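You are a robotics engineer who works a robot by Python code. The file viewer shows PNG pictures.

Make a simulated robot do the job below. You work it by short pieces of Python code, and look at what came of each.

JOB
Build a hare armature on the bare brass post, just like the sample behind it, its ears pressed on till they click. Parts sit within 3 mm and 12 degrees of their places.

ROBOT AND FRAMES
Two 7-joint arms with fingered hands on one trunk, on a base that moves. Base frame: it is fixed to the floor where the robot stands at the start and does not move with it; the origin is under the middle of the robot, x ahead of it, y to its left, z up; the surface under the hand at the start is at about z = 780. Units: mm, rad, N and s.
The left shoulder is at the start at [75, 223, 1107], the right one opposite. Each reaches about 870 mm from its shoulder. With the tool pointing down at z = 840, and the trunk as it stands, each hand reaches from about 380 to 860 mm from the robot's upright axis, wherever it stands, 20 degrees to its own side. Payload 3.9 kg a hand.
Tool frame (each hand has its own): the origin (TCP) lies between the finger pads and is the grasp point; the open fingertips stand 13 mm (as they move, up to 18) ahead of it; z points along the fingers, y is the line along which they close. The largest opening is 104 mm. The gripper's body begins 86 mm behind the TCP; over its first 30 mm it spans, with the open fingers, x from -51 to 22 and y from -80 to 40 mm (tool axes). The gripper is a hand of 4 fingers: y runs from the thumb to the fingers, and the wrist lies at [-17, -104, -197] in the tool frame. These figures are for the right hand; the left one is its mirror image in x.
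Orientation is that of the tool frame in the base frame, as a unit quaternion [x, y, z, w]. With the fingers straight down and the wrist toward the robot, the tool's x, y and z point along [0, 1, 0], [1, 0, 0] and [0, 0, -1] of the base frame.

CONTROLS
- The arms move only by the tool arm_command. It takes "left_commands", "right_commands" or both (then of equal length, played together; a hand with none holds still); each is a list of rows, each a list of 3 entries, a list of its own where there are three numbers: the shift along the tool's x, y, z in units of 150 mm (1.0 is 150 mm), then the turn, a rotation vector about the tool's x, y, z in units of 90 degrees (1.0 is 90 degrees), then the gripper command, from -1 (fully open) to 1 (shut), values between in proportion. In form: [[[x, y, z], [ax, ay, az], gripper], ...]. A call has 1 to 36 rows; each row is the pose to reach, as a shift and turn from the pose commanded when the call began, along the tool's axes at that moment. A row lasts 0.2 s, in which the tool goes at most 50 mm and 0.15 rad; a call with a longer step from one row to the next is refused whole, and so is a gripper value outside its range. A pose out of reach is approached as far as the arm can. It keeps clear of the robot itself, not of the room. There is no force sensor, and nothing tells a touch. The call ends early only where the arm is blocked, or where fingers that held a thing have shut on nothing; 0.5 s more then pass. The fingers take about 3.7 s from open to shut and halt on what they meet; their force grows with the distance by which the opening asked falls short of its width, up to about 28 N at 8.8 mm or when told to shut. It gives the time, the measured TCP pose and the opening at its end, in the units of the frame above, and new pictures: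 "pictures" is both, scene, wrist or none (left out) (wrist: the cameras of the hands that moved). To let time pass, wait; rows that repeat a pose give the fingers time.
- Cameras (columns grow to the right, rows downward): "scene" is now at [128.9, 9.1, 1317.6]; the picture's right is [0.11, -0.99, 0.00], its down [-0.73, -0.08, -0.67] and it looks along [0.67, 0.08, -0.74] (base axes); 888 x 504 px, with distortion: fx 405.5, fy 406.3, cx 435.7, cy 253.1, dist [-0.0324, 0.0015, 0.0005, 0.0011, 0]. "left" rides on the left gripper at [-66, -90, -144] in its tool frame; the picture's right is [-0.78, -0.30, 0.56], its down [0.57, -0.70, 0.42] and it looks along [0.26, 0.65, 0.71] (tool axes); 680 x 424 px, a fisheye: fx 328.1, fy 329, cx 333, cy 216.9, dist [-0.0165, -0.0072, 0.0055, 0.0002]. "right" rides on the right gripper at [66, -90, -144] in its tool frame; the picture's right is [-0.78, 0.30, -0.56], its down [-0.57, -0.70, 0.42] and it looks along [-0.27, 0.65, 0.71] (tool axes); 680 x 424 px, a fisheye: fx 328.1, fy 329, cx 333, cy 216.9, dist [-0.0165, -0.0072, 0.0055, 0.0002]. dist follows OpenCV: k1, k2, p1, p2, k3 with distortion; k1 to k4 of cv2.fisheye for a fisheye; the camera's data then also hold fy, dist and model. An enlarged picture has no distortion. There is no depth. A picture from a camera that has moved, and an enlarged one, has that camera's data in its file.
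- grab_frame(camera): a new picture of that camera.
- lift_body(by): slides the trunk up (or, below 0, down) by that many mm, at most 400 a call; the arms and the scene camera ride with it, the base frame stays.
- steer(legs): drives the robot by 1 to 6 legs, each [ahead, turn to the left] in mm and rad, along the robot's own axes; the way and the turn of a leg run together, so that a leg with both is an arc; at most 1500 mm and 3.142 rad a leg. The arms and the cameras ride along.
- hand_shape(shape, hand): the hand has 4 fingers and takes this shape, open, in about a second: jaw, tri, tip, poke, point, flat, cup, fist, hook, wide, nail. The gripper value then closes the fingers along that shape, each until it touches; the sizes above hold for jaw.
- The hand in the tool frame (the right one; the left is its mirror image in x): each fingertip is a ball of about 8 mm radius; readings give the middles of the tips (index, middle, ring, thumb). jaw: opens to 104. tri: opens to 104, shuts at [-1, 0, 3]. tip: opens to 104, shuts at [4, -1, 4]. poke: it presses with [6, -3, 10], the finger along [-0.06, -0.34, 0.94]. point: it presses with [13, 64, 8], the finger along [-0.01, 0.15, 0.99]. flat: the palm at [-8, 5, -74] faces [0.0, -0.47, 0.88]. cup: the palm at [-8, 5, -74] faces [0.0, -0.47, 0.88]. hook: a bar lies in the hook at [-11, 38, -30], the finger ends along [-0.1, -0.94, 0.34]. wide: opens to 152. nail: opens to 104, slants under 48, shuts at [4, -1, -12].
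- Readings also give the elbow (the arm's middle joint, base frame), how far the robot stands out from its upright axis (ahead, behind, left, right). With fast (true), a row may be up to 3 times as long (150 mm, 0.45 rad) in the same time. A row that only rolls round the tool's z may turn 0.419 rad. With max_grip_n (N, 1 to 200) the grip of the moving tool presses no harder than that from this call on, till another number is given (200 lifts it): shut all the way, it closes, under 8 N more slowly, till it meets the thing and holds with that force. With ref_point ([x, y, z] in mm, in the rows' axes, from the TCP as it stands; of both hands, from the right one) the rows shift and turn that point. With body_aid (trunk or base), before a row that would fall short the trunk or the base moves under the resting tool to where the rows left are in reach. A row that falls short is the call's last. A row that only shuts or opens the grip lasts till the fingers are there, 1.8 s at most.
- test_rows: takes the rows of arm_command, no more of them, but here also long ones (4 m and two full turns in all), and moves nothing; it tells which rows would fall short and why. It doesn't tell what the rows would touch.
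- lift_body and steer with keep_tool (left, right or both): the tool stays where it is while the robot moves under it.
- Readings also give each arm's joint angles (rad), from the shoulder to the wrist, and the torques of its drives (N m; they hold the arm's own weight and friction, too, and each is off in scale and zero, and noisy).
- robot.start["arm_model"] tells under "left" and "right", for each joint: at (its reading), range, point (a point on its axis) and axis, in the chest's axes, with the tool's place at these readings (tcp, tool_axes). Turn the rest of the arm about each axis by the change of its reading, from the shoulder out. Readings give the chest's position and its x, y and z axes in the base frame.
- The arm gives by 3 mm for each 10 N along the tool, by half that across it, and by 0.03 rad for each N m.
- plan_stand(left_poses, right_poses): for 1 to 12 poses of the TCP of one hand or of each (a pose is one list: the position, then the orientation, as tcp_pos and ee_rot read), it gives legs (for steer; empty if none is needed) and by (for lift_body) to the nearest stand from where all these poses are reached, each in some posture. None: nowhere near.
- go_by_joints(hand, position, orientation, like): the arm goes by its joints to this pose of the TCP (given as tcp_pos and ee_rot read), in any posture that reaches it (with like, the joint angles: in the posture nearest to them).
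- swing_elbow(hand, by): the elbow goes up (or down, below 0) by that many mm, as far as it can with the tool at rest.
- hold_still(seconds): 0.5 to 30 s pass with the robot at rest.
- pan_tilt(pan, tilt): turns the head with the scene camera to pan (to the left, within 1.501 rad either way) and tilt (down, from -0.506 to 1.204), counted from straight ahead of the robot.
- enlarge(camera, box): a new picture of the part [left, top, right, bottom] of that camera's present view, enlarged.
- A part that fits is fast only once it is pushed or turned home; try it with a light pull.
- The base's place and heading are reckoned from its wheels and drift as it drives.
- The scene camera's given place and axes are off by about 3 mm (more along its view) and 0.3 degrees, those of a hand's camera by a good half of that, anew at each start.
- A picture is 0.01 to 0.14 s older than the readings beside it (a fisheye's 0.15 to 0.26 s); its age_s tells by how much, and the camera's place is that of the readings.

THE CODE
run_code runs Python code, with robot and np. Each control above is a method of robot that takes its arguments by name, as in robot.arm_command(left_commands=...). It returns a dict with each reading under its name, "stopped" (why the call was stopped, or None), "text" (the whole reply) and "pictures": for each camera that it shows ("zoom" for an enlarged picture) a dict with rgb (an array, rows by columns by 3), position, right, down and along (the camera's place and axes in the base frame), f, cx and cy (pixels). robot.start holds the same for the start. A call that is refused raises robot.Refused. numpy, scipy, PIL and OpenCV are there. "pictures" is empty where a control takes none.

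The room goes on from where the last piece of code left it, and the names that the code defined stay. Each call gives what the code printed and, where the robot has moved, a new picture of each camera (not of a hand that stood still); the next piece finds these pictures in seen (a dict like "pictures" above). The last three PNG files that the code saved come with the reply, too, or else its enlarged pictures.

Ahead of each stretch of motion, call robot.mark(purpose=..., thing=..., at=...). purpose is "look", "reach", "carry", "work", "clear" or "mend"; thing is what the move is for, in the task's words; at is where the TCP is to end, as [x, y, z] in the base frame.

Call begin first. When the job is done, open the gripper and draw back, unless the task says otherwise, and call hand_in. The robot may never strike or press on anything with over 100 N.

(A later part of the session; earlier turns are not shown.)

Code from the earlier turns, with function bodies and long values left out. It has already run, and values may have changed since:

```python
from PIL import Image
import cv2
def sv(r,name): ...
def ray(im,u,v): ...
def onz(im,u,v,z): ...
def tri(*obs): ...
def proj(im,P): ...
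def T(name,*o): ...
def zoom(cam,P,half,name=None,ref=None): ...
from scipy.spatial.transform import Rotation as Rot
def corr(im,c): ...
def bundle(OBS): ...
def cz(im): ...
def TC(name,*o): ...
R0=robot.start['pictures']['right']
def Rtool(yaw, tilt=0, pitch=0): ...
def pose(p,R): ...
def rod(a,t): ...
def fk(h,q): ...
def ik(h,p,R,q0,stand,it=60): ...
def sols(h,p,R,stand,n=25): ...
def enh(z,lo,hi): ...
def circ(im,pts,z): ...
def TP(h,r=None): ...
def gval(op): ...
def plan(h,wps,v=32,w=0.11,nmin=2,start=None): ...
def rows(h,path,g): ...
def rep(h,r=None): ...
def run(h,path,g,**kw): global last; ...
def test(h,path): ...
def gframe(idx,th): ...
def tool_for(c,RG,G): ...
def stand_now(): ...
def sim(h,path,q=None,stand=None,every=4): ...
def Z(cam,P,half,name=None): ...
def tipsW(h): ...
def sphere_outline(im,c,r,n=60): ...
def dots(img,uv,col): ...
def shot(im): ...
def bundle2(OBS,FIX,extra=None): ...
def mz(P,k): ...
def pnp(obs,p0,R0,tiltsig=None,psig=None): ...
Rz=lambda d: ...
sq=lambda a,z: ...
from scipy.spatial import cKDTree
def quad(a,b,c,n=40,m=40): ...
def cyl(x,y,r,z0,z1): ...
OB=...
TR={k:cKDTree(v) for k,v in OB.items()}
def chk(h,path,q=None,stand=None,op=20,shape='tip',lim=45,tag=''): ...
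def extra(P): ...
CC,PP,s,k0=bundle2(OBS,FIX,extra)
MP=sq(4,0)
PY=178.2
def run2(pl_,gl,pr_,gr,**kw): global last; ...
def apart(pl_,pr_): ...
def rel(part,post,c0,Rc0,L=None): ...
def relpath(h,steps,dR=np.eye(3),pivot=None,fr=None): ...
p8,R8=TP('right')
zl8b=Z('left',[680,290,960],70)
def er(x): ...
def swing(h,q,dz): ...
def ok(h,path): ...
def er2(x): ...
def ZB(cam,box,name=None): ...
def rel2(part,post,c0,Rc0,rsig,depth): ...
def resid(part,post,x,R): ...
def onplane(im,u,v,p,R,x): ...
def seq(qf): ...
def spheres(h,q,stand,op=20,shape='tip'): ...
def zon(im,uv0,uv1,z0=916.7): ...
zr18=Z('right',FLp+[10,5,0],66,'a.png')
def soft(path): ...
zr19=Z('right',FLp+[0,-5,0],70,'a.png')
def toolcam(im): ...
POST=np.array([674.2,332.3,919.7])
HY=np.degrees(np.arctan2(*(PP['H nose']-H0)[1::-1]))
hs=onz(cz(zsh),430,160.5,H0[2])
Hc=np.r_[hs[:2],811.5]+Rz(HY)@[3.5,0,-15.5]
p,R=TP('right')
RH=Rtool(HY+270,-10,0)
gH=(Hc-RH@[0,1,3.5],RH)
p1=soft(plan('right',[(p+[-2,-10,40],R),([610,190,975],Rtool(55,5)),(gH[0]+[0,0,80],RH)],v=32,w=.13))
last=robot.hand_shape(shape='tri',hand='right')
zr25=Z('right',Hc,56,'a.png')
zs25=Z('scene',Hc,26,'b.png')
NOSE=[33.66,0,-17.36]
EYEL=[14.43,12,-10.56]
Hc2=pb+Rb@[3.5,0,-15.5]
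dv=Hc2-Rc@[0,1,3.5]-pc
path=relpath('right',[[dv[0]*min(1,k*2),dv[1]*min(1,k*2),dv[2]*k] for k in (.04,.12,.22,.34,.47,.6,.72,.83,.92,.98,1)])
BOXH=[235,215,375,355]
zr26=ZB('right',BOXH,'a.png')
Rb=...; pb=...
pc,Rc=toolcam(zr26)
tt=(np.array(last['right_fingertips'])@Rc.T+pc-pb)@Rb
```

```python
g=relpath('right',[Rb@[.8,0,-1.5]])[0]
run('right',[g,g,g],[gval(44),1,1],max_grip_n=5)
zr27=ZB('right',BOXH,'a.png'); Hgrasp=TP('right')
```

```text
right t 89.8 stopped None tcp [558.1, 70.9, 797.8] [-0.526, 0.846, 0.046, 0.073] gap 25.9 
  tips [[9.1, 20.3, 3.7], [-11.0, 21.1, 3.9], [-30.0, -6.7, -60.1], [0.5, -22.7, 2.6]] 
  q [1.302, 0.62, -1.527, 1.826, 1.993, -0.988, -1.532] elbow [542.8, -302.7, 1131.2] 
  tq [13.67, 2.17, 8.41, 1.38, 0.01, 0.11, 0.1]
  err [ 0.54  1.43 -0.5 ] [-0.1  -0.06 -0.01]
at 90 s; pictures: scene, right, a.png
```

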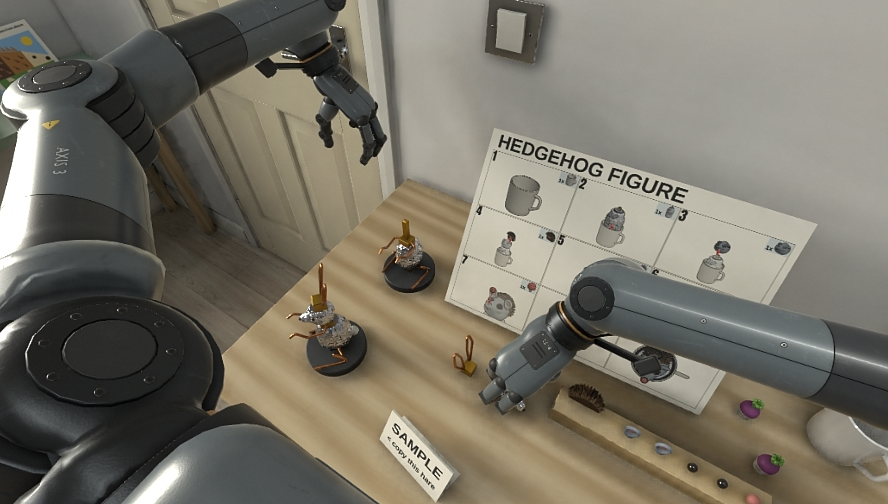

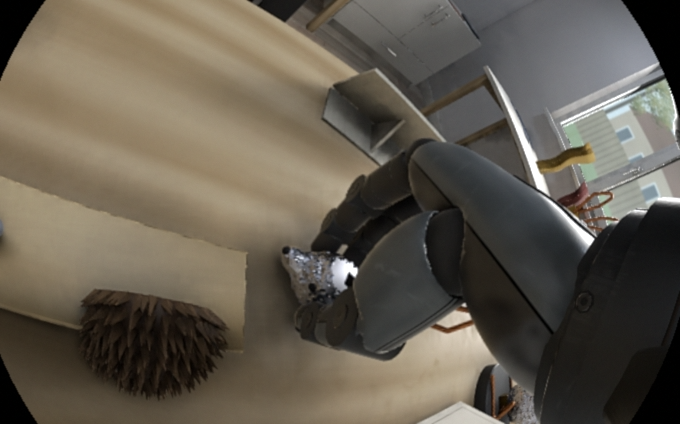

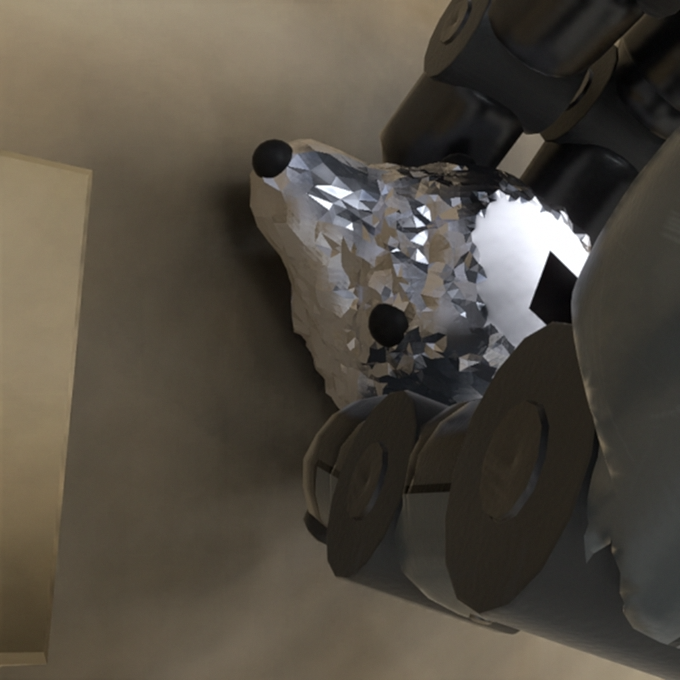

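```python
MH=[[4.4,4.4,0],[4.4,-4.4,0],NOSE,EYEL]
pb,Rb=pnp([(zr27,MH,[(529,309),(551,251),(272,158.5),(388.5,325)])],pb,Rz(HY),tiltsig=.7,psig=np.array([5,5,2]))
pc,Rc=toolcam(zr27); inh=(Rc.T@(pb-pc),Rc.T@Rb); print(inh[0],pc)
goal=tool_for(POST+[0,0,44],Rz(PY),inh); p,R=TP('right')
path=soft([(p+[0,0,4],R),(p+[0,0,13],R)]+plan('right',[(p+[3,3,105],R),(goal[0]+[-28,-75,22],goal[1]),goal],start=(p+[0,0,13],R),v=30,w=.12))
chk('right',path,op=30,shape='tri'); assert apart([TP('left')],path)>35; assert ok('right',path+[(goal[0]-[0,0,30],goal[1]),(goal[0]-[0,0,58],goal[1])])
robot.mark(purpose='carry',thing='head',at=[672,332,897])
run('right',path,1)
zr28=ZB('right',BOXH,'a.png'); zl28=Z('left',POST+[-12,0,12],50,'b.png'); zs28=Z('scene',POST+[-15,0,5],30,'c.png')
```

```text
pos [563.13  74.68 811.11] yaw -119.75 axis lean deg [-1.64  1.04] rms 1.96 sd [0.15 0.33 0.38] [0.53 0.55 0.5 ]
[ -6.26  -0.64 -13.2 ] [560.82  71.47 797.03]
 n 20 err 0.001 margin (np.float64(0.45), 2, 18) q [ 1.82  0.04 -1.58  1.22  1.74 -0.59 -0.11] elb [ 534. -100. 1224.] wr [ 656.  222. 1142.] {'strip': (31, 'thenar', 0), 'ears': (38, 'fing', 0), 'hare': (21, 'thumb', 19)}
apart (79, 19, 'index', 'fing')
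right t 94.1 stopped None tcp [669.7, 334.2, 948.6] [-0.014, 0.996, 0.02, 0.086] gap 25.9 
  tips [[9.1, 20.3, 3.7], [-10.9, 19.4, 4.0], [-29.6, -5.7, -62.9], [0.5, -22.7, 2.6]] 
  q [1.819, 0.049, -1.588, 1.23, 1.744, -0.579, -0.11] elbow [535.5, -101.8, 1225.0] 
  tq [14.15, 7.69, 7.29, -2.78, -0.8, 0.73, 0.16]
  err [-0.62  0.89 -1.04] [0.15 0.21 0.1 ]
at 94 s; pictures: scene, right, a.png, b.png, c.png
```

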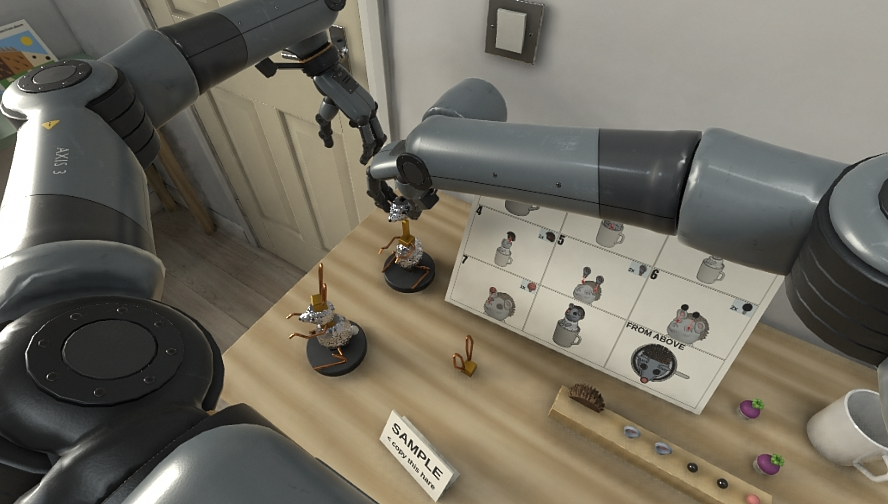

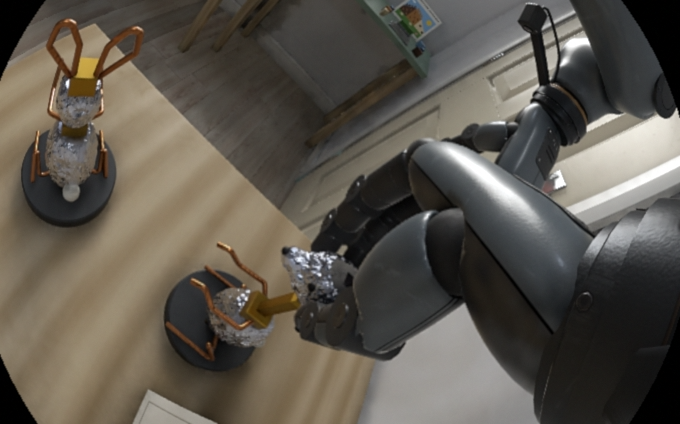

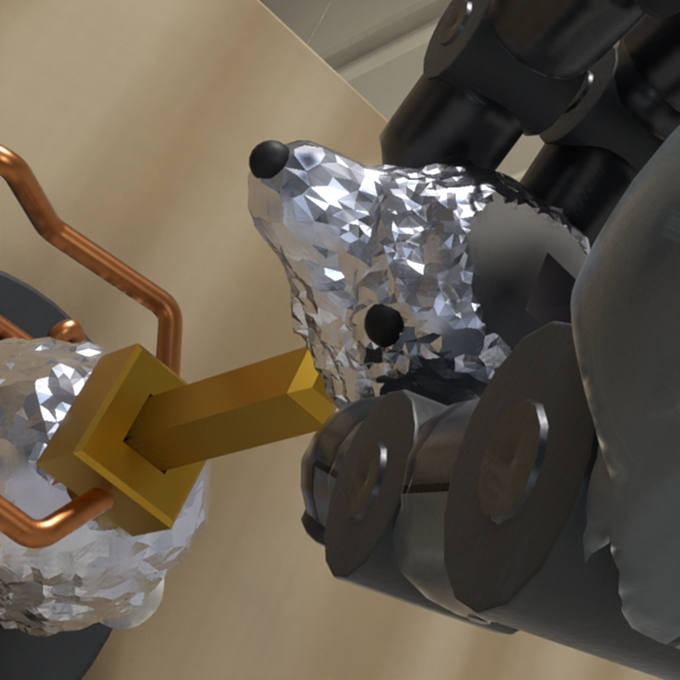

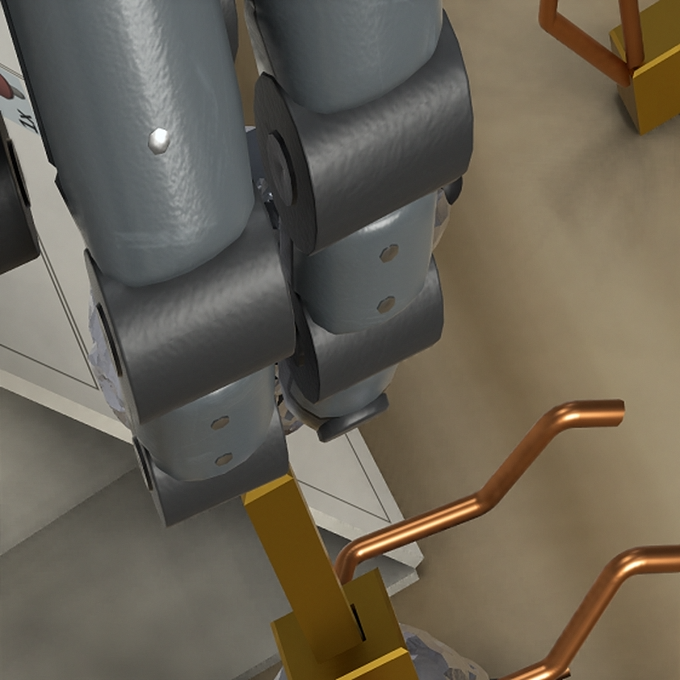

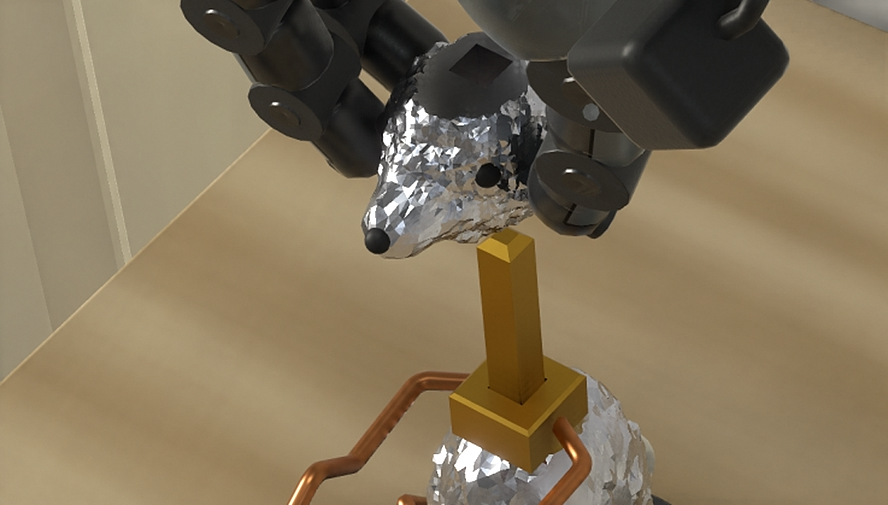

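```python
part=[(zs28,sq(4.4,0)+[NOSE,EYEL],[(476,43),(514,61),(485,89),(447,71),(377,241),(488,176)]),(zr28,MH,[(526,309),(548,252),(269,160),(384,326)])]
post=[(zs28,MP[1:]+[[4,4,-39.2]],[(534,238),(510,263),(476,246),(522,404)]),(zr28,[[4,-4,0],[4,4,0],[4,4,-39.2],[4,-4,-39.2],[-4,4,-39.2]],[(306,348),(286,394),(128,440),(152,396),(165,470)]),(zl28,[[-4,-4,0],[4,-4,0]],[(245,505),(294,479)])]
b,Rb,x=rel2(part,post,POST+[0,0,44],Rz(PY),np.array([3,3,3.]),30); resid(part,post,x,Rb)
zl28b=Z('left',x[:3]+Rb@NOSE,20); img=zl28b['rgb'].copy(); Nl=x[10:16]*np.r_[[1.3]*3,[np.radians(.12)]*3]
dots(img,sphere_outline(corr(zl28b,CC['left']+Nl),x[:3]+Rb@NOSE,2.4,24),(255,0,0)); Image.fromarray(img).save('a.png')
```

```text
top [-0.24  2.14 44.79] bottom [ 0.08  1.56 14.79] sd [0.78 0.95 0.86] yaw 177.12 post yaw 178.27 lean [-0.6   1.11] sd [1.3  1.02 0.91] post [674.81 331.59 916.54] rms 0.65
left [-0.5  -0.44 -0.18] [ 0.02 -0.02 -0.02]
right [-0.56 -2.83  0.53] [-0.   -0.04 -0.05]
scene [0.85 0.   0.54] [0.02 0.01 0.06]
part scene [ 0.02  0.14 -0.01 -0.03  0.01 -0.23  0.01 -0.11 -0.01 -0.06  0.31  0.2 ]
part right [-0.12 -0.18 -0.24 -0.2   0.35 -0.   -0.12  0.08]
post scene [-0.03  0.19 -0.06  0.07  0.04  0.29 -0.24 -0.45]
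post right [ 0.39 -0.28 -0.07  0.06 -0.17  0.14 -0.07  0.11  0.04  0.17]
post left [ 0.    0.1  -0.02 -0.12]
at 94 s; pictures: a.png
```

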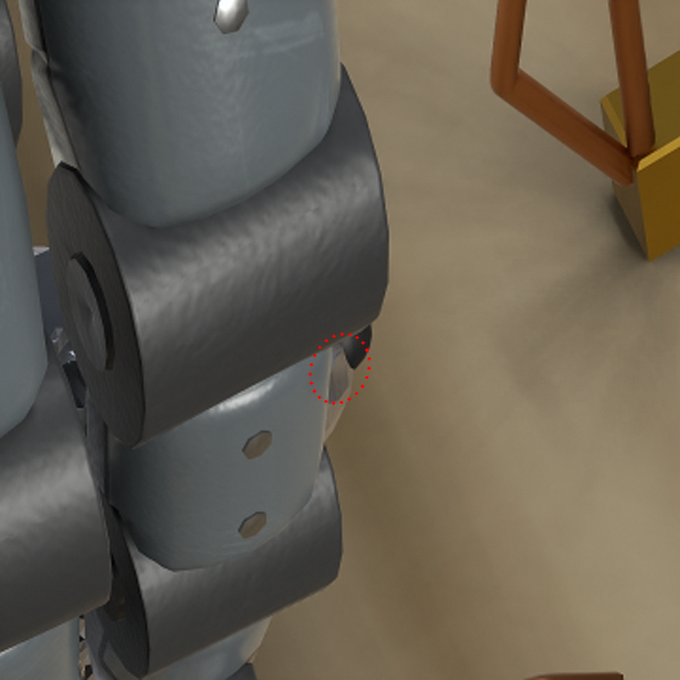

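```python
part2=part+[(zl28b,[NOSE],[(342,342)])]
b,Rb,x=rel2(part2,post,POST+[0,0,44],Rz(PY),np.array([2,2,3.]),30); resid(part2,post,x,Rb)
```

```text
top [-0.9   1.53 45.69] bottom [-0.9   0.99 15.69] sd [0.26 0.72 0.51] yaw 177.52 post yaw 178.27 lean [-0.02  1.03] sd [1.16 0.86 0.83] post [674.89 331.71 916.41] rms 0.66
left [-0.43 -0.32  0.02] [ 0.02 -0.02 -0.01]
right [-0.61 -3.04  0.18] [-0.01 -0.01 -0.07]
scene [ 1.01 -0.14  0.41] [ 0.01 -0.    0.07]
part scene [-0.01  0.15  0.01 -0.05  0.07 -0.29  0.02 -0.14  0.02 -0.08  0.39  0.16]
part right [-0.09 -0.15 -0.23 -0.24  0.21 -0.15 -0.16  0.11]
part left [0.05 0.06]
post scene [-0.08  0.24 -0.11  0.11  0.    0.33 -0.27 -0.43]
post right [ 0.39 -0.22 -0.06  0.09 -0.12  0.15 -0.03  0.13  0.07  0.16]
post left [-0.02  0.08 -0.04 -0.14]
at 94 s; pictures: none, as the robot has not moved
```

```python
dR=Rot.from_rotvec(.7*Rot.from_matrix(Rz(178.2)@Rb.T).as_rotvec()).as_matrix()
path=relpath('right',[[.9,-1.,-z] for z in (3,7,11,14,17,20,24,28,31)],dR,x[6:9]+b)
assert ok('right',path)
run('right',path,1)
zr29=ZB('right',BOXH,'a.png'); zs29=Z('scene',POST+[-15,0,-5],30,'c.png')
```

```text
right t 96.3 stopped None tcp [670.5, 330.1, 918.5] [-0.018, 0.996, 0.025, 0.088] gap 25.9 
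  tips [[9.1, 20.3, 3.7], [-10.6, 19.4, 2.8], [-29.6, -5.7, -62.9], [0.5, -22.7, 2.6]] 
  q [1.766, 0.033, -1.623, 1.223, 1.7, -0.531, -0.112] elbow [535.3, -101.3, 1206.6] 
  tq [13.32, 5.94, 6.95, -2.63, -0.73, 0.66, 0.1]
  err [-0.09 -2.86  0.88] [-0.18 -0.25  0.02]
at 96 s; pictures: scene, right, a.png, c.png
```

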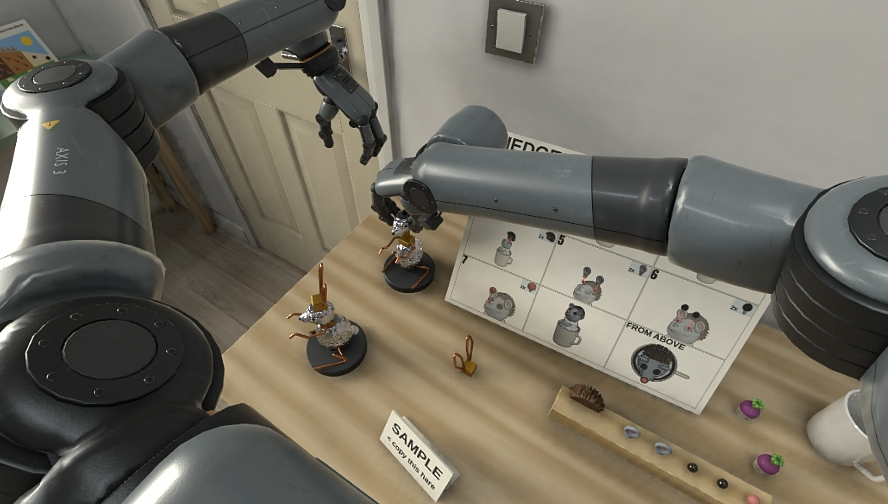

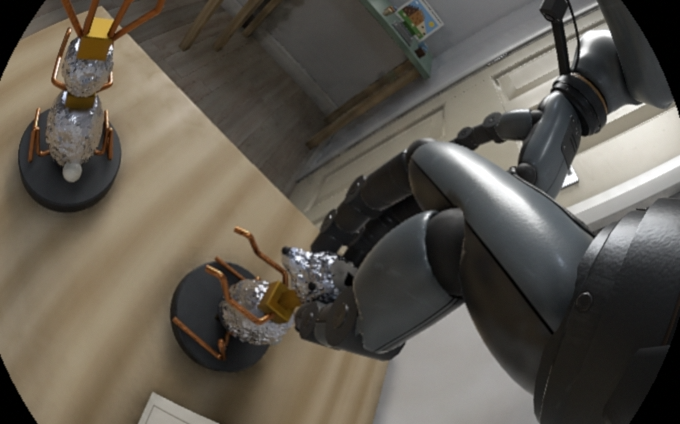

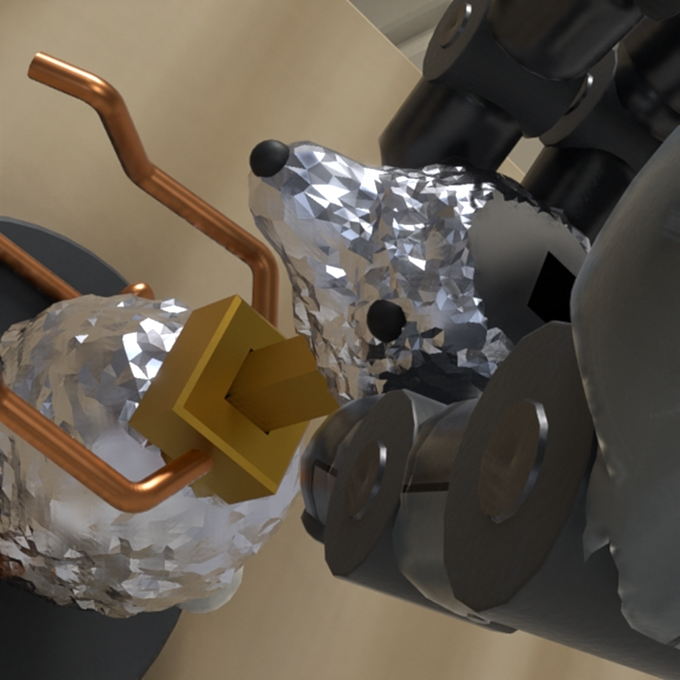

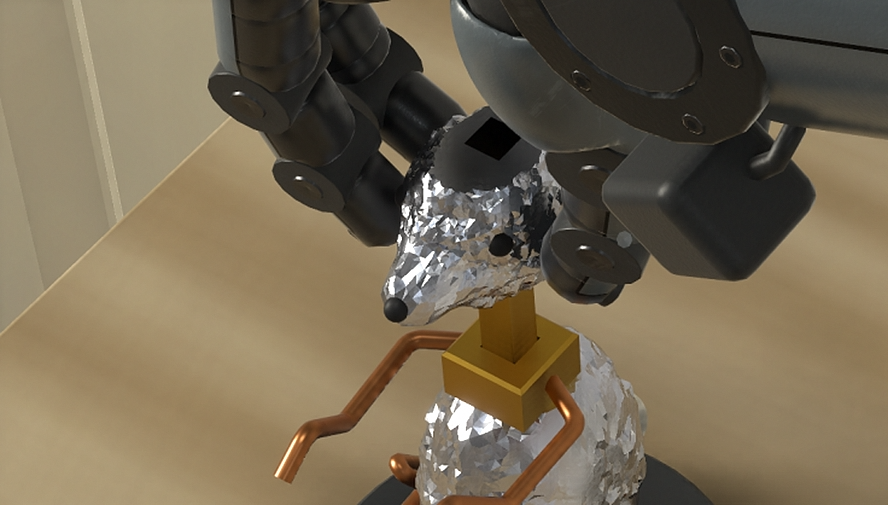

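```python
path=relpath('right',[[0,0,-z] for z in (4,10,16,20,22)]); chk('right',path,op=30,shape='tri'); assert ok('right',path)
run('right',path,1)
robot.mark(purpose='clear',thing='head',at=[650,290,965])
p,R=TP('right'); path=[(p,R)]+soft(plan('right',[(p+[0,0,45],R),(p+[-20,-40,70],Rz(12)@R)],v=24))
chk('right',path,op=44,shape='tri'); assert ok('right',path)
run('right',path,gval(46))
zl30=Z('left',POST+[-10,0,-25],50,'a.png'); zs30=Z('scene',POST+[-15,0,-20],30,'b.png'); zr30=Z('right',POST+[-5,0,-20],56,'c.png')
```

```text
n 5 err 0.000 margin (np.float64(0.41), 2, 2) q [ 1.73  0.01 -1.65  1.2   1.69 -0.5  -0.12] elb [ 536.  -97. 1195.] wr [ 657.  216. 1088.] {'hare': (2, 'index', 4)}
right t 97.7 stopped None tcp [671.7, 331.7, 895.9] [-0.017, 0.996, 0.024, 0.087] gap 25.9 
  tips [[9.1, 20.3, 3.7], [-11.0, 21.1, 3.2], [-29.6, -5.7, -62.9], [0.5, -22.7, 2.6]] 
  q [1.74, 0.0, -1.66, 1.19, 1.698, -0.497, -0.12] elbow [533.8, -93.9, 1195.2] 
  tq [14.28, 6.76, 7.67, -2.58, -0.65, 0.75, 0.11]
  err [ 1.2  1.6 -0.6] [-0.11  0.11 -0.12]
 n 9 err 0.000 margin (np.float64(0.39), 2, 0) q [ 1.75  0.22 -1.48  1.41  1.85 -0.67 -0.42] elb [ 552. -150. 1225.] wr [ 662.  178. 1157.] {'hare': (8, 'index', 0)}
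right t 100.7 stopped None tcp [649.3, 291.8, 965.5] [-0.121, 0.988, 0.033, 0.085] gap 46.0 
  tips [[9.9, 30.8, 3.6], [-10.7, 31.2, 4.4], [-30.1, -6.4, -53.4], [-0.3, -32.4, 2.5]] 
  q [1.735, 0.223, -1.475, 1.424, 1.829, -0.668, -0.408] elbow [550.4, -153.3, 1224.3] 
  tq [14.16, 6.1, 8.89, -2.23, -0.55, 0.59, 0.08]
  err [-2.4  0.1 -0.4] [ 0.02 -0.12  0.01]
at 101 s; pictures: scene, right, a.png, b.png, c.png
```

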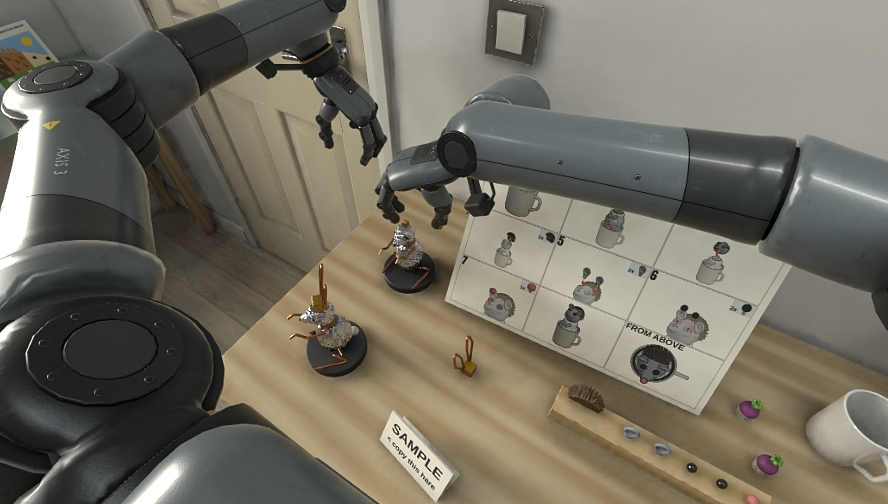

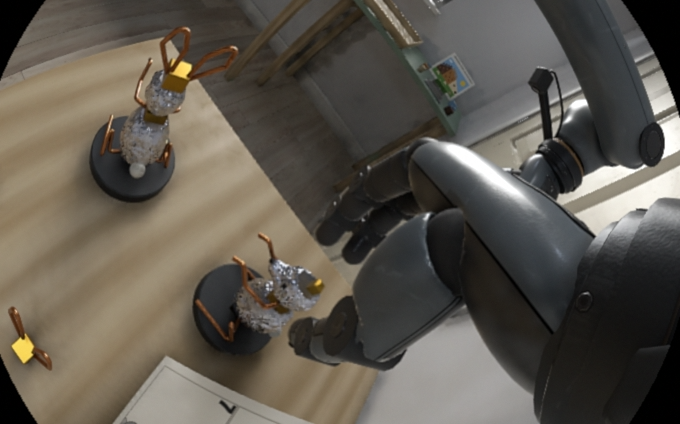

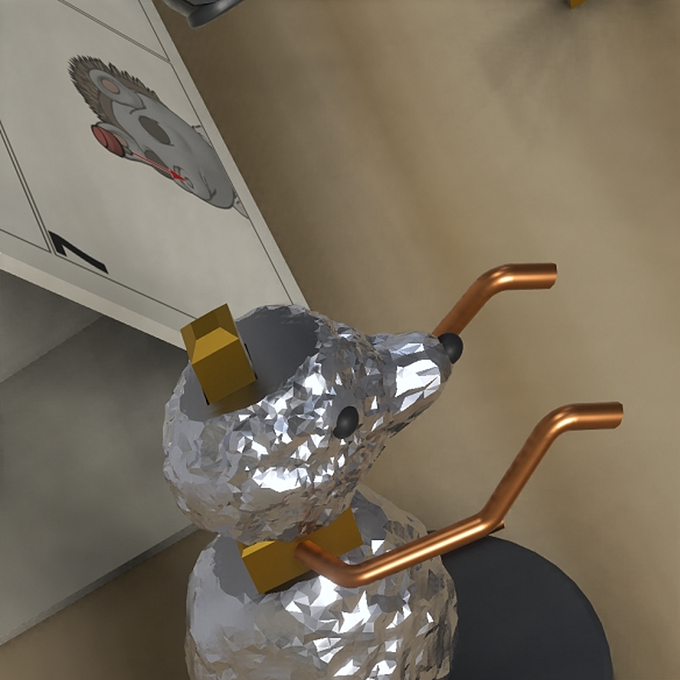

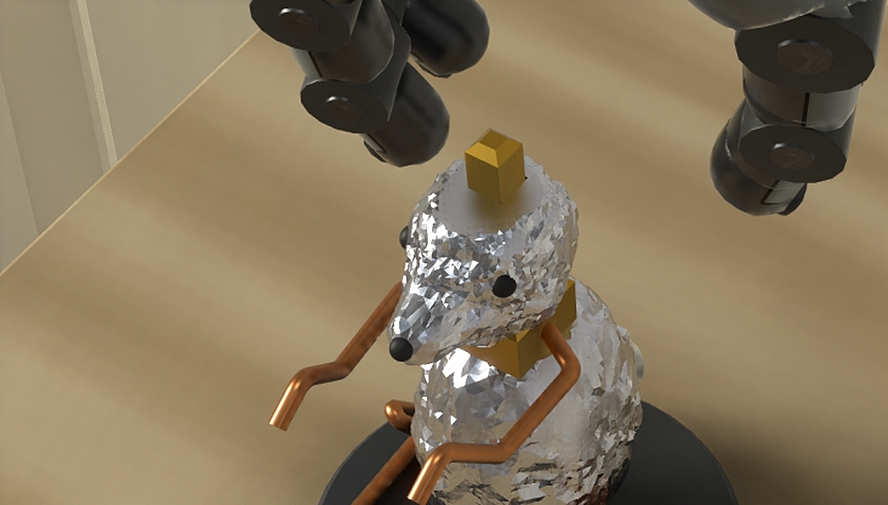

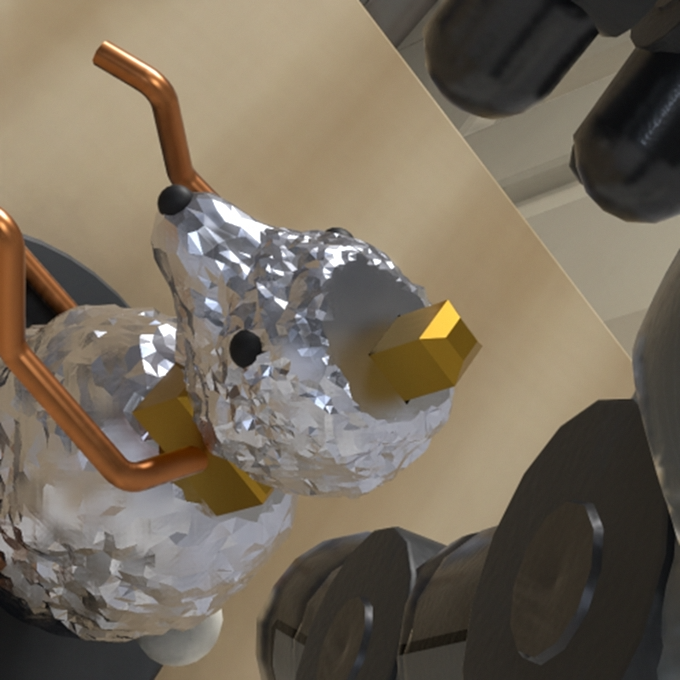

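```python
zon(zl30,(192,367),(208,404))
for uv,xx in (((434,314),-2),((352,440),-1),((301,495),20),((404,572),18),((581,178),14),((612,389),11)): print(onplane(zl8b,*uv,p8,R8,xx))
def fing(op):
    e=(op-15)/2; S=[]
    def cap(A,B,r,tag,n=8):
        for t in np.linspace(0,1,n): S.append((np.array(A)+(np.array(B,float)-A)*t,r,tag))
    def disc(c,r,hw,tag): cap(np.array(c)-[hw-r*.6,0,0],np.array(c)+[hw-r*.6,0,0],r,tag,3)
    I=[[11,27,-79],[10,28+e*.6,-35],[9,20+e*.9,-11],[8.6,14+e,3.7]];Tm=[[2,-25,-85],[1,-38.5-e*.4,-49],[0,-29-e*.8,-17],[0,-17-e,3]]
    for i in range(3): cap(I[i],I[i+1],(9.5,8.3,7.7)[i],'index%d'%i); cap(Tm[i],Tm[i+1],(15,10,9)[i],'thumb%d'%i)
    disc(I[1],8.5,10,'iPIP');disc(I[2],7.5,9.5,'iDIP');disc(Tm[1],12,13,'tMCP');disc(Tm[2],9,11,'tIP')
    for xx,dz,dy,tag in ((-11,0,0,'mid'),(-31,-7,-3,'ring')):
        M=[[xx,29+dy,-76+dz],[xx,26+dy,-27+dz],[xx,-1+dy,-31+dz],[xx,-3+dy,-47+dz]]
        for i in range(3): cap(M[i],M[i+1],(9.5,8.5,7.7)[i],tag+str(i))
    return S
WIRE=np.array([np.array(a_)+(np.array(b_)-a_)*t for s_ in (1,-1) for a_,b_ in (((-4.6,9*s_,-4),(-11.7,25*s_,25)),((-11.7,25*s_,25),(-16.5,19*s_,47)),((-5.3,8*s_,0),(-12.2,8*s_,25)),((-12.2,8*s_,25),(-16.5,16*s_,47))) for t in np.linspace(0,1,25)])
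Ge=gframe([8.6,13.3,3.7],[0,-15.8,3])
for al in (30,35,40,45):
  for x0,z0 in ((1,-6.7),(2.5,-6.7),(4,-6.7)):
    out=[]
    for op in (13.5,28):
        pt,Rt=tool_for([x0,0,z0],Rtool(-90,-al),Ge); S=fing(op); C=np.array([s[0] for s in S])@Rt.T+pt
        D=np.linalg.norm(C[:,None]-WIRE,axis=2).min(1)-np.array([s[1] for s in S])-2
        d={}
        for s,v in zip(S,D): k=s[2][:1]; d[k]=min(d.get(k,99),round(float(v),1))
        out.append((d,'low',round(float((C[:,2]-[s[1] for s in S]).min()),1),S[(C[:,2]-[s[1] for s in S]).argmin()][2]))
    print(al,x0,out)
```

```text
top [678.81 338.06 916.7 ] dz [-8.59] [ 1.13 -0.53]
[ -2.    -3.92 -43.94]
[ -1.    21.69 -33.43]
[ 20.    28.81 -35.72]
[ 18.    20.51 -11.79]
[ 14.   -38.46 -51.88]
[ 11.   -28.32 -19.09]
30 1 [({'i': -1.0, 't': -1.8, 'm': -1.3, 'r': -8.3}, 'low', -15.8, 'thumb2'), ({'i': 3.3, 't': 4.9, 'm': -1.3, 'r': -8.3}, 'low', -16.9, 'thumb2')]
30 2.5 [({'i': 0.1, 't': -0.8, 'm': 0.2, 'r': -7.7}, 'low', -15.8, 'thumb2'), ({'i': 4.1, 't': 5.7, 'm': 0.2, 'r': -7.7}, 'low', -16.9, 'thumb2')]
30 4 [({'i': 1.2, 't': 0.3, 'm': 1.6, 'r': -6.7}, 'low', -15.8, 'thumb2'), ({'i': 4.8, 't': 6.5, 'm': 1.6, 'r': -6.7}, 'low', -16.9, 'thumb2')]
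35 1 [({'i': -1.0, 't': -1.8, 'm': 1.9, 'r': -4.9}, 'low', -15.8, 'thumb2'), ({'i': 3.4, 't': 4.9, 'm': 1.9, 'r': -4.9}, 'low', -17.1, 'thumb2')]
35 2.5 [({'i': 0.1, 't': -0.8, 'm': 3.4, 'r': -3.7}, 'low', -15.8, 'thumb2'), ({'i': 4.0, 't': 5.6, 'm': 3.4, 'r': -3.7}, 'low', -17.1, 'thumb2')]
35 4 [({'i': 1.2, 't': 0.3, 'm': 4.8, 'r': -2.3}, 'low', -15.8, 'thumb2'), ({'i': 4.8, 't': 6.5, 'm': 4.8, 'r': -2.3}, 'low', -17.1, 'thumb2')]
40 1 [({'i': -1.0, 't': -1.8, 'm': 5.1, 'r': -0.5}, 'low', -15.8, 'thumb2'), ({'i': 3.4, 't': 4.9, 'm': 5.1, 'r': -0.5}, 'low', -17.2, 'thumb2')]
40 2.5 [({'i': 0.1, 't': -0.8, 'm': 6.6, 'r': 0.9}, 'low', -15.8, 'thumb2'), ({'i': 4.1, 't': 5.6, 'm': 6.6, 'r': 0.9}, 'low', -17.2, 'thumb2')]
40 4 [({'i': 1.2, 't': 0.3, 'm': 8.1, 'r': 2.3}, 'low', -15.8, 'thumb2'), ({'i': 4.8, 't': 6.5, 'm': 8.1, 'r': 2.3}, 'low', -17.2, 'thumb2')]
45 1 [({'i': -1.0, 't': -1.8, 'm': 8.3, 'r': 4.2}, 'low', -15.8, 'thumb2'), ({'i': 3.4, 't': 4.8, 'm': 8.3, 'r': 4.2}, 'low', -17.4, 'thumb2')]
45 2.5 [({'i': 0.1, 't': -0.8, 'm': 9.8, 'r': 5.6}, 'low', -15.8, 'thumb2'), ({'i': 4.1, 't': 5.6, 'm': 9.8, 'r': 5.6}, 'low', -17.4, 'thumb2')]
45 4 [({'i': 1.2, 't': 0.3, 'm': 11.2, 'r': 7.0}, 'low', -15.8, 'thumb2'), ({'i': 4.9, 't': 6.4, 'm': 11.2, 'r': 7.0}, 'low', -17.4, 'thumb2')]
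at 101 s; pictures: none, as the robot has not moved
```

```python
OB['table']=quad([329,-500,781],[905,-500,781],[329,490,781],60,100);TR['table']=cKDTree(OB['table'])
OB['hare']=np.r_[cyl(674,332,6,860,920),cyl(676,332,28,783,865),cyl(640,332,22,870,886),cyl(670,332,18,878,908),cyl(648,332,9,885,898)];TR['hare']=cKDTree(OB['hare'])
Et=np.array([563.5,145,797.3]); EY=-92.8
def sub(h,q,tags):
    S=[s for s in spheres(h,q,stand_now(),28) if s[2] in tags]; C=np.array([s[0] for s in S]); r=np.array([s[1] for s in S]); o={}
    for k,t in TR.items():
        d=t.query(C)[0]-r
        if d.min()<60:o[k]=(round(d.min()),S[d.argmin()][2])
    print('     arm only',o)
for al in (45,):
    gE=tool_for(Et+Rz(EY)@[3,0,-6.7],Rtool(EY-90,-al),Ge); preE=(gE[0]+Rz(EY)@[35,0,40],gE[1])
    p1=plan('right',[(preE[0]+[20,25,90],preE[1]),preE],v=28,w=.12)
    q=chk('right',p1,op=60,tag='to ears'); q=chk('right',[gE],q,op=28,tag='pick'); sub('right',q,('cam','bracket','wrist','fore','elbow','flange','palm','thenar'))
    dRz=Rz(PY-EY-360); pE=(POST+[0,0,28]+dRz@(gE[0]-Et),dRz@gE[1])
    p2=plan('right',[(gE[0]+[3,0,110],Rz(-15)@gE[1]),(pE[0]+[-25,-65,22],pE[1]),pE],start=gE)
    q=chk('right',p2,q,op=16,tag='carry'); q=chk('right',[(pE[0]-[0,0,30],pE[1])],q,op=16,tag='low'); sub('right',q,('cam','bracket','wrist','fore','elbow','flange','palm','thenar'))
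    print(ok('right',p1[::2]+[gE]+p2[::2]+[pE,(pE[0]-[0,0,30],pE[1])]))
```

```text
to ears n 16 err 0.000 margin (np.float64(0.63), 5, 10) q [ 0.91  0.66 -1.15  1.78  2.17 -1.07 -2.2 ] elb [ 494. -342. 1044.] wr [664. -44. 964.] {'card': (37, 'wrist', 15), 'ears': (41, 'index', 15), 'strip': (36, 'cam', 15), 'table': (35, 'thumb', 15)}
pick n 1 err 0.000 margin (np.float64(0.74), 5, 0) q [ 0.9   0.51 -1.19  1.61  2.12 -1.05 -2.25] elb [ 499. -303. 1023.] wr [666.  -9. 924.] {'card': (15, 'wrist', 0), 'strip': (13, 'cam', 0), 'ears': (5, 'thumb', 0), 'table': (-2, 'thumb', 0)}
     arm only {'card': (15, 'wrist'), 'strip': (13, 'cam'), 'ears': (29, 'thenar'), 'table': (25, 'thenar')}
carry n 20 err 0.001 margin (np.float64(0.21), 2, 19) q [ 0.93 -0.19 -1.22  1.37 -0.13 -1.04  0.25] elb [ 466. -107.  999.] wr [ 522.  227. 1074.] {'card': (20, 'wrist', 0), 'strip': (11, 'cam', 0), 'ears': (-2, 'thumb', 0), 'table': (8, 'thumb', 0), 'hedge': (-12, 'elbow', 14), 'hare': (13, 'thumb', 19), 'sample': (27, 'cam', 19)}
low n 1 err 0.000 margin (np.float64(0.21), 2, 0) q [ 0.9  -0.19 -1.26  1.32 -0.18 -0.98  0.3 ] elb [ 460. -109.  991.] wr [ 522.  227. 1044.] {'sample': (25, 'cam', 0), 'hedge': (22, 'elbow', 0), 'hare': (-6, 'thumb', 0)}
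     arm only {'sample': (25, 'cam'), 'hedge': (22, 'elbow'), 'hare': (27, 'thenar')}
True
at 101 s; pictures: scene
```

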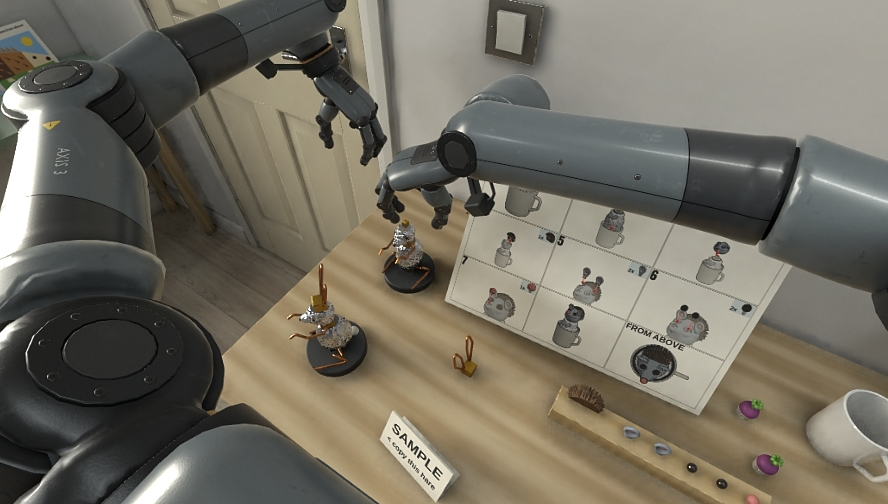

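```python
R4p=robot.grab_frame(camera='scene')['pictures']['scene'];R4p['cam']='scene'
zsp=Z('scene',[580,-25,825],30); img=zsp['rgb'].copy(); dots(img,proj(cz(zsp),cyl(577,-30,20,840,840)[::36]),(0,255,0)); Image.fromarray(img).save('a.png')
def GE(Et,EY,al=44,roll=4): 
    RG=Rot.from_rotvec(Rz(EY)[:,0]*np.radians(roll)).as_matrix()@Rtool(EY-90,-al)
    return tool_for(Et+Rz(EY)@[3,0,-6.4],RG,Ge)
gE=GE(Et,EY); print((np.array([[8.6,13.3,3.7],[0,-15.8,3]])@gE[1].T+gE[0]-Et)@Rz(EY))
preE=(gE[0]+Rz(EY)@[25,0,35],gE[1])
for dz in (60,100):
    q=swing('right',np.array(last['right_joint angles']),dz); print(dz,q)
    p1=plan('right',[(preE[0]+[20,25,90],preE[1]),preE],v=28,w=.12)
    q=chk('right',p1,q,op=60,tag='to ears'); q=chk('right',[gE],q,op=28,tag='pick'); sub('right',q,('cam','bracket','wrist','fore','elbow','flange','palm','thenar'))
    dRz=Rz(PY-EY-360); pE=(POST+[0,0,28]+dRz@(gE[0]-Et),dRz@gE[1])
    p2=plan('right',[(gE[0]+[3,0,110],Rz(-15)@gE[1]),(pE[0]+[-25,-65,22],pE[1]),pE],start=gE)
    q=chk('right',p2,q,op=16,tag='carry',lim=90); q=chk('right',[(pE[0]-[0,0,30],pE[1])],q,op=16,tag='low')
```

```text
[[  3.   -15.14  -7.46]
 [  3.    15.14  -5.34]]
60 [ 1.99  0.19 -1.7   1.38  2.29 -0.5  -0.61]
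to ears n 16 err 0.000 margin (np.float64(0.53), 5, 10) q [ 1.09  0.68 -1.33  1.79  2.26 -0.91 -2.26] elb [ 518. -333. 1086.] wr [655. -31. 969.] {'ears': (30, 'index', 15), 'strip': (32, 'cam', 15), 'table': (33, 'thumb', 15)}
pick n 1 err 0.000 margin (np.float64(0.63), 5, 0) q [ 1.06  0.56 -1.36  1.66  2.23 -0.9  -2.3 ] elb [ 521. -304. 1064.] wr [656.  -6. 934.] {'card': (28, 'wrist', 0), 'strip': (10, 'cam', 0), 'ears': (4, 'thumb', 0), 'table': (0, 'thumb', 0)}
     arm only {'card': (28, 'wrist'), 'strip': (10, 'cam'), 'ears': (29, 'thenar'), 'table': (27, 'thenar')}
carry n 20 err 0.273 margin (np.float64(0.03), 1, 12) q [ 2.94 -0.37 -2.29  1.51  2.83  0.18 -0.01] elb [ 316.   39. 1344.] wr [ 560.  202. 1155.] {'card': (33, 'wrist', 0), 'strip': (9, 'cam', 0), 'ears': (-1, 'thumb', 0), 'table': (9, 'index', 0), 'hare': (53, 'index', 17)}
low n 1 err 0.331 margin (np.float64(0.03), 1, 0) q [ 2.94 -0.37 -2.28  1.55  2.83  0.22 -0.02] elb [ 316.   39. 1344.] wr [ 556.  193. 1144.] {'hare': (44, 'index', 0)}
100 [ 2.22  0.07 -1.94  1.23  3.02 -0.48 -1.07]
to ears n 16 err 0.000 margin (np.float64(0.03), 5, 0) q [ 1.3   0.68 -1.54  1.75  2.54 -0.81 -2.43] elb [ 539. -317. 1136.] wr [655. -31. 969.] {'ears': (30, 'index', 15), 'strip': (32, 'cam', 15), 'table': (33, 'thumb', 15)}
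pick n 1 err 0.000 margin (np.float64(0.35), 5, 0) q [ 1.25  0.56 -1.56  1.62  2.51 -0.8  -2.46] elb [ 542. -288. 1110.] wr [656.  -6. 934.] {'card': (29, 'wrist', 0), 'strip': (10, 'cam', 0), 'ears': (4, 'thumb', 0), 'table': (0, 'thumb', 0)}
     arm only {'card': (29, 'wrist'), 'strip': (10, 'cam'), 'ears': (29, 'thenar'), 'table': (27, 'thenar')}
carry n 20 err 0.273 margin (np.float64(0.03), 1, 12) q [ 2.94 -0.37 -2.29  1.51  2.83  0.18 -0.01] elb [ 316.   39. 1344.] wr [ 560.  202. 1155.] {'card': (35, 'wrist', 0), 'strip': (9, 'cam', 0), 'ears': (-1, 'thumb', 0), 'table': (9, 'index', 0), 'hare': (53, 'index', 17)}
low n 1 err 0.331 margin (np.float64(0.03), 1, 0) q [ 2.94 -0.37 -2.28  1.55  2.83  0.22 -0.02] elb [ 316.   39. 1344.] wr [ 556.  193. 1144.] {'hare': (44, 'index', 0)}
at 101 s; pictures: a.png
```

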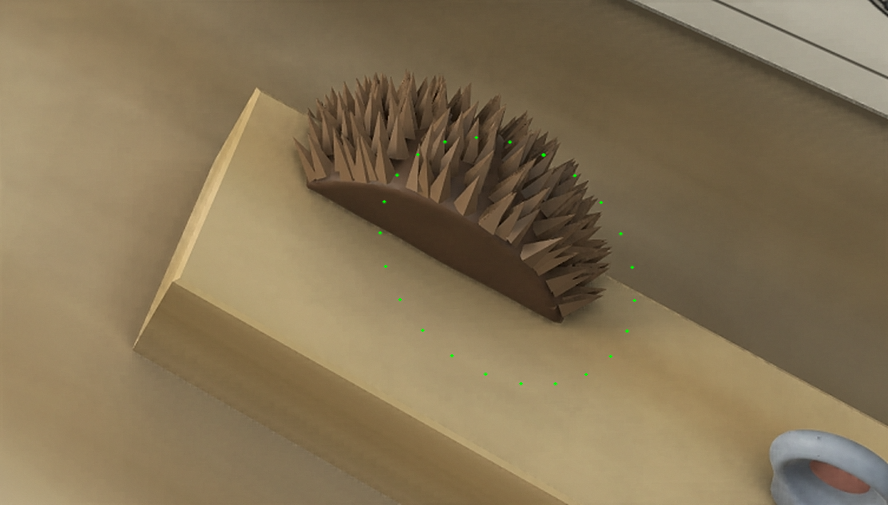

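```python
from matplotlib.path import Path as MPath
```

```text
Traceback (most recent call last):
  File "code100", line 2, in <module>
    from matplotlib.path import Path as MPath
ModuleNotFoundError: No module named 'matplotlib'
at 101 s; pictures: none, as the robot has not moved
```

```python
def wide(z): 
    w=dict(R0); w.update({k:z[k] for k in('position','right','down','along')}); return cz(w)
G=np.array([[x_,y_,z_] for x_ in np.arange(560,625,2.) for y_ in np.arange(-70,20,2.) for z_ in np.arange(816,870,2.)])
views=[(cz(zsp),[(293,145),(305,100),(345,78),(400,68),(470,82),(535,115),(585,175),(612,240),(608,295),(561,324),(306,188)]),
(wide(zr26),[(76,335),(80,303),(92,292),(200,308),(224,330),(220,360),(200,385),(160,401),(115,392),(88,365)]),
(wide(zr25),[(75,345),(78,322),(85,315),(155,328),(163,345),(152,370),(120,381),(88,370)]),
(wide(zr19),[(335,20),(345,10),(358,18),(367,40),(364,62),(340,55)]),
(wide(zr18),[(308,126),(318,122),(329,130),(332,150),(324,166),(310,156)])]
m=np.ones(len(G),bool)
for im,poly in views:
    uv=proj(im,G); pl_=np.array(poly,np.float32); tol=im['f']*2.5/np.linalg.norm(G.mean(0)-im['position'])
    m&=np.array([cv2.pointPolygonTest(pl_,(float(u),float(v)),True)>-tol for u,v in uv])
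SP=G[m]; print(len(SP),SP.min(0),SP.max(0))
OB['strip']=np.r_[quad([557,14,816],[555,-266,816],[597,14,816],120,12),SP];TR['strip']=cKDTree(OB['strip'])
for al,roll in ((44,4),(44,2),(42,3),(44,0)):
    gE=GE(Et,EY,al,roll); preE=(gE[0]+Rz(EY)@[25,0,35],gE[1]); print(al,roll,'cam',gE[0]+gE[1]@[69,-97,-152])
    p1=plan('right',[(preE[0]+[20,25,90],preE[1]),preE],v=28,w=.12)
    q=np.array(last['right_joint angles'])
    for a_ in p1+[gE]: q=ik('right',*a_,q,stand_now())[0]
    sub('right',q,('cam','bracket','wrist','fore','elbow','flange','palm','thenar'))
gE=GE(Et,EY,43,3); pE=(POST+[0,0,28]+dRz@(gE[0]-Et),dRz@gE[1])
for nm,wp in (('A',[(gE[0]+[3,0,110],Rz(-15)@gE[1]),(pE[0]+[-25,-65,22],pE[1]),pE]),('B',[(gE[0]+[3,10,130],gE[1]),(pE[0]+[-30,-90,45],Rz(-20)@gE[1]),(pE[0]+[-5,-20,35],pE[1]),pE]),('C',[(gE[0]+[0,0,50],Rz(-10)@gE[1]),(gE[0]+[40,20,120],pE[1]),(pE[0]+[-15,-50,20],pE[1]),pE])):
    chk('right',plan('right',wp,start=gE),q,op=16,tag=nm,lim=60)
```

```text
3478 [584. -50. 816.] [618.   2. 848.]
44 4 cam [628.4  -32.24 844.7 ]
     arm only {'card': (27, 'wrist'), 'strip': (2, 'cam'), 'ears': (29, 'thenar'), 'table': (27, 'thenar')}
44 2 cam [630.23 -32.33 842.11]
     arm only {'card': (21, 'wrist'), 'strip': (1, 'cam'), 'ears': (29, 'thenar'), 'table': (27, 'thenar')}
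42 3 cam [629.1  -30.48 849.34]
     arm only {'card': (26, 'wrist'), 'strip': (5, 'cam'), 'ears': (29, 'thenar'), 'table': (28, 'thenar')}
44 0 cam [631.97 -32.42 839.45]
     arm only {'card': (16, 'wrist'), 'strip': (1, 'cam'), 'ears': (29, 'thenar'), 'table': (26, 'thenar')}
A n 20 err 0.001 margin (np.float64(0.24), 2, 19) q [ 1.06 -0.16 -1.26  1.37  0.02 -1.09  0.29] elb [ 486. -105. 1025.] wr [ 527.  235. 1085.] {'card': (31, 'wrist', 0), 'strip': (6, 'cam', 0), 'ears': (-1, 'thumb', 0), 'table': (9, 'thumb', 0), 'hedge': (15, 'elbow', 14), 'hare': (14, 'thumb', 19), 'sample': (29, 'cam', 19)}
B n 23 err 0.001 margin (np.float64(0.32), 2, 22) q [ 1.23 -0.08 -1.39  1.4   0.14 -1.07  0.48] elb [ 514. -113. 1066.] wr [ 527.  235. 1085.] {'card': (29, 'wrist', 0), 'strip': (8, 'cam', 0), 'ears': (-1, 'thumb', 0), 'table': (9, 'thumb', 0), 'hare': (14, 'thumb', 22), 'sample': (29, 'cam', 22)}
C n 23 err 0.001 margin (np.float64(0.12), 2, 22) q [ 0.85 -0.29 -1.12  1.33 -0.14 -1.08  0.07] elb [443. -88. 988.] wr [ 527.  235. 1085.] {'card': (32, 'wrist', 0), 'strip': (4, 'cam', 0), 'ears': (-1, 'thumb', 0), 'table': (9, 'thumb', 0), 'hedge': (-26, 'upper', 16), 'hare': (14, 'thumb', 22), 'sample': (29, 'cam', 22)}
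at 101 s; pictures: none, as the robot has not moved
```

```python
p,R=TP('right'); cc_=p+R@[69,-97,-152]
za=Z('scene',cc_,30); img=za['rgb'].copy()
for r_ in (15,22): dots(img,sphere_outline(cz(za),cc_,r_,50),(0,255,0))
Image.fromarray(img).save('a.png')
pL,RL=TP('left'); cl_=pL+RL@[-69,-97,-152]; zb=Z('right',cl_,40); img=zb['rgb'].copy()
for r_ in (15,22): dots(img,sphere_outline(cz(zb),cl_,r_,50),(0,255,0))
Image.fromarray(img).save('b.png')
S=spheres('right',np.array(last['right_joint angles']),stand_now()); W=[s for s in S if s[2]=='wrist']
zc_=Z('scene',W[1][0],75); img=zc_['rgb'].copy()
for s in (W[0],W[-1]): dots(img,sphere_outline(cz(zc_),s[0],s[1],60),(0,255,0))
Image.fromarray(img).save('c.png')
```

```text
at 101 s; pictures: a.png, b.png, c.png
```

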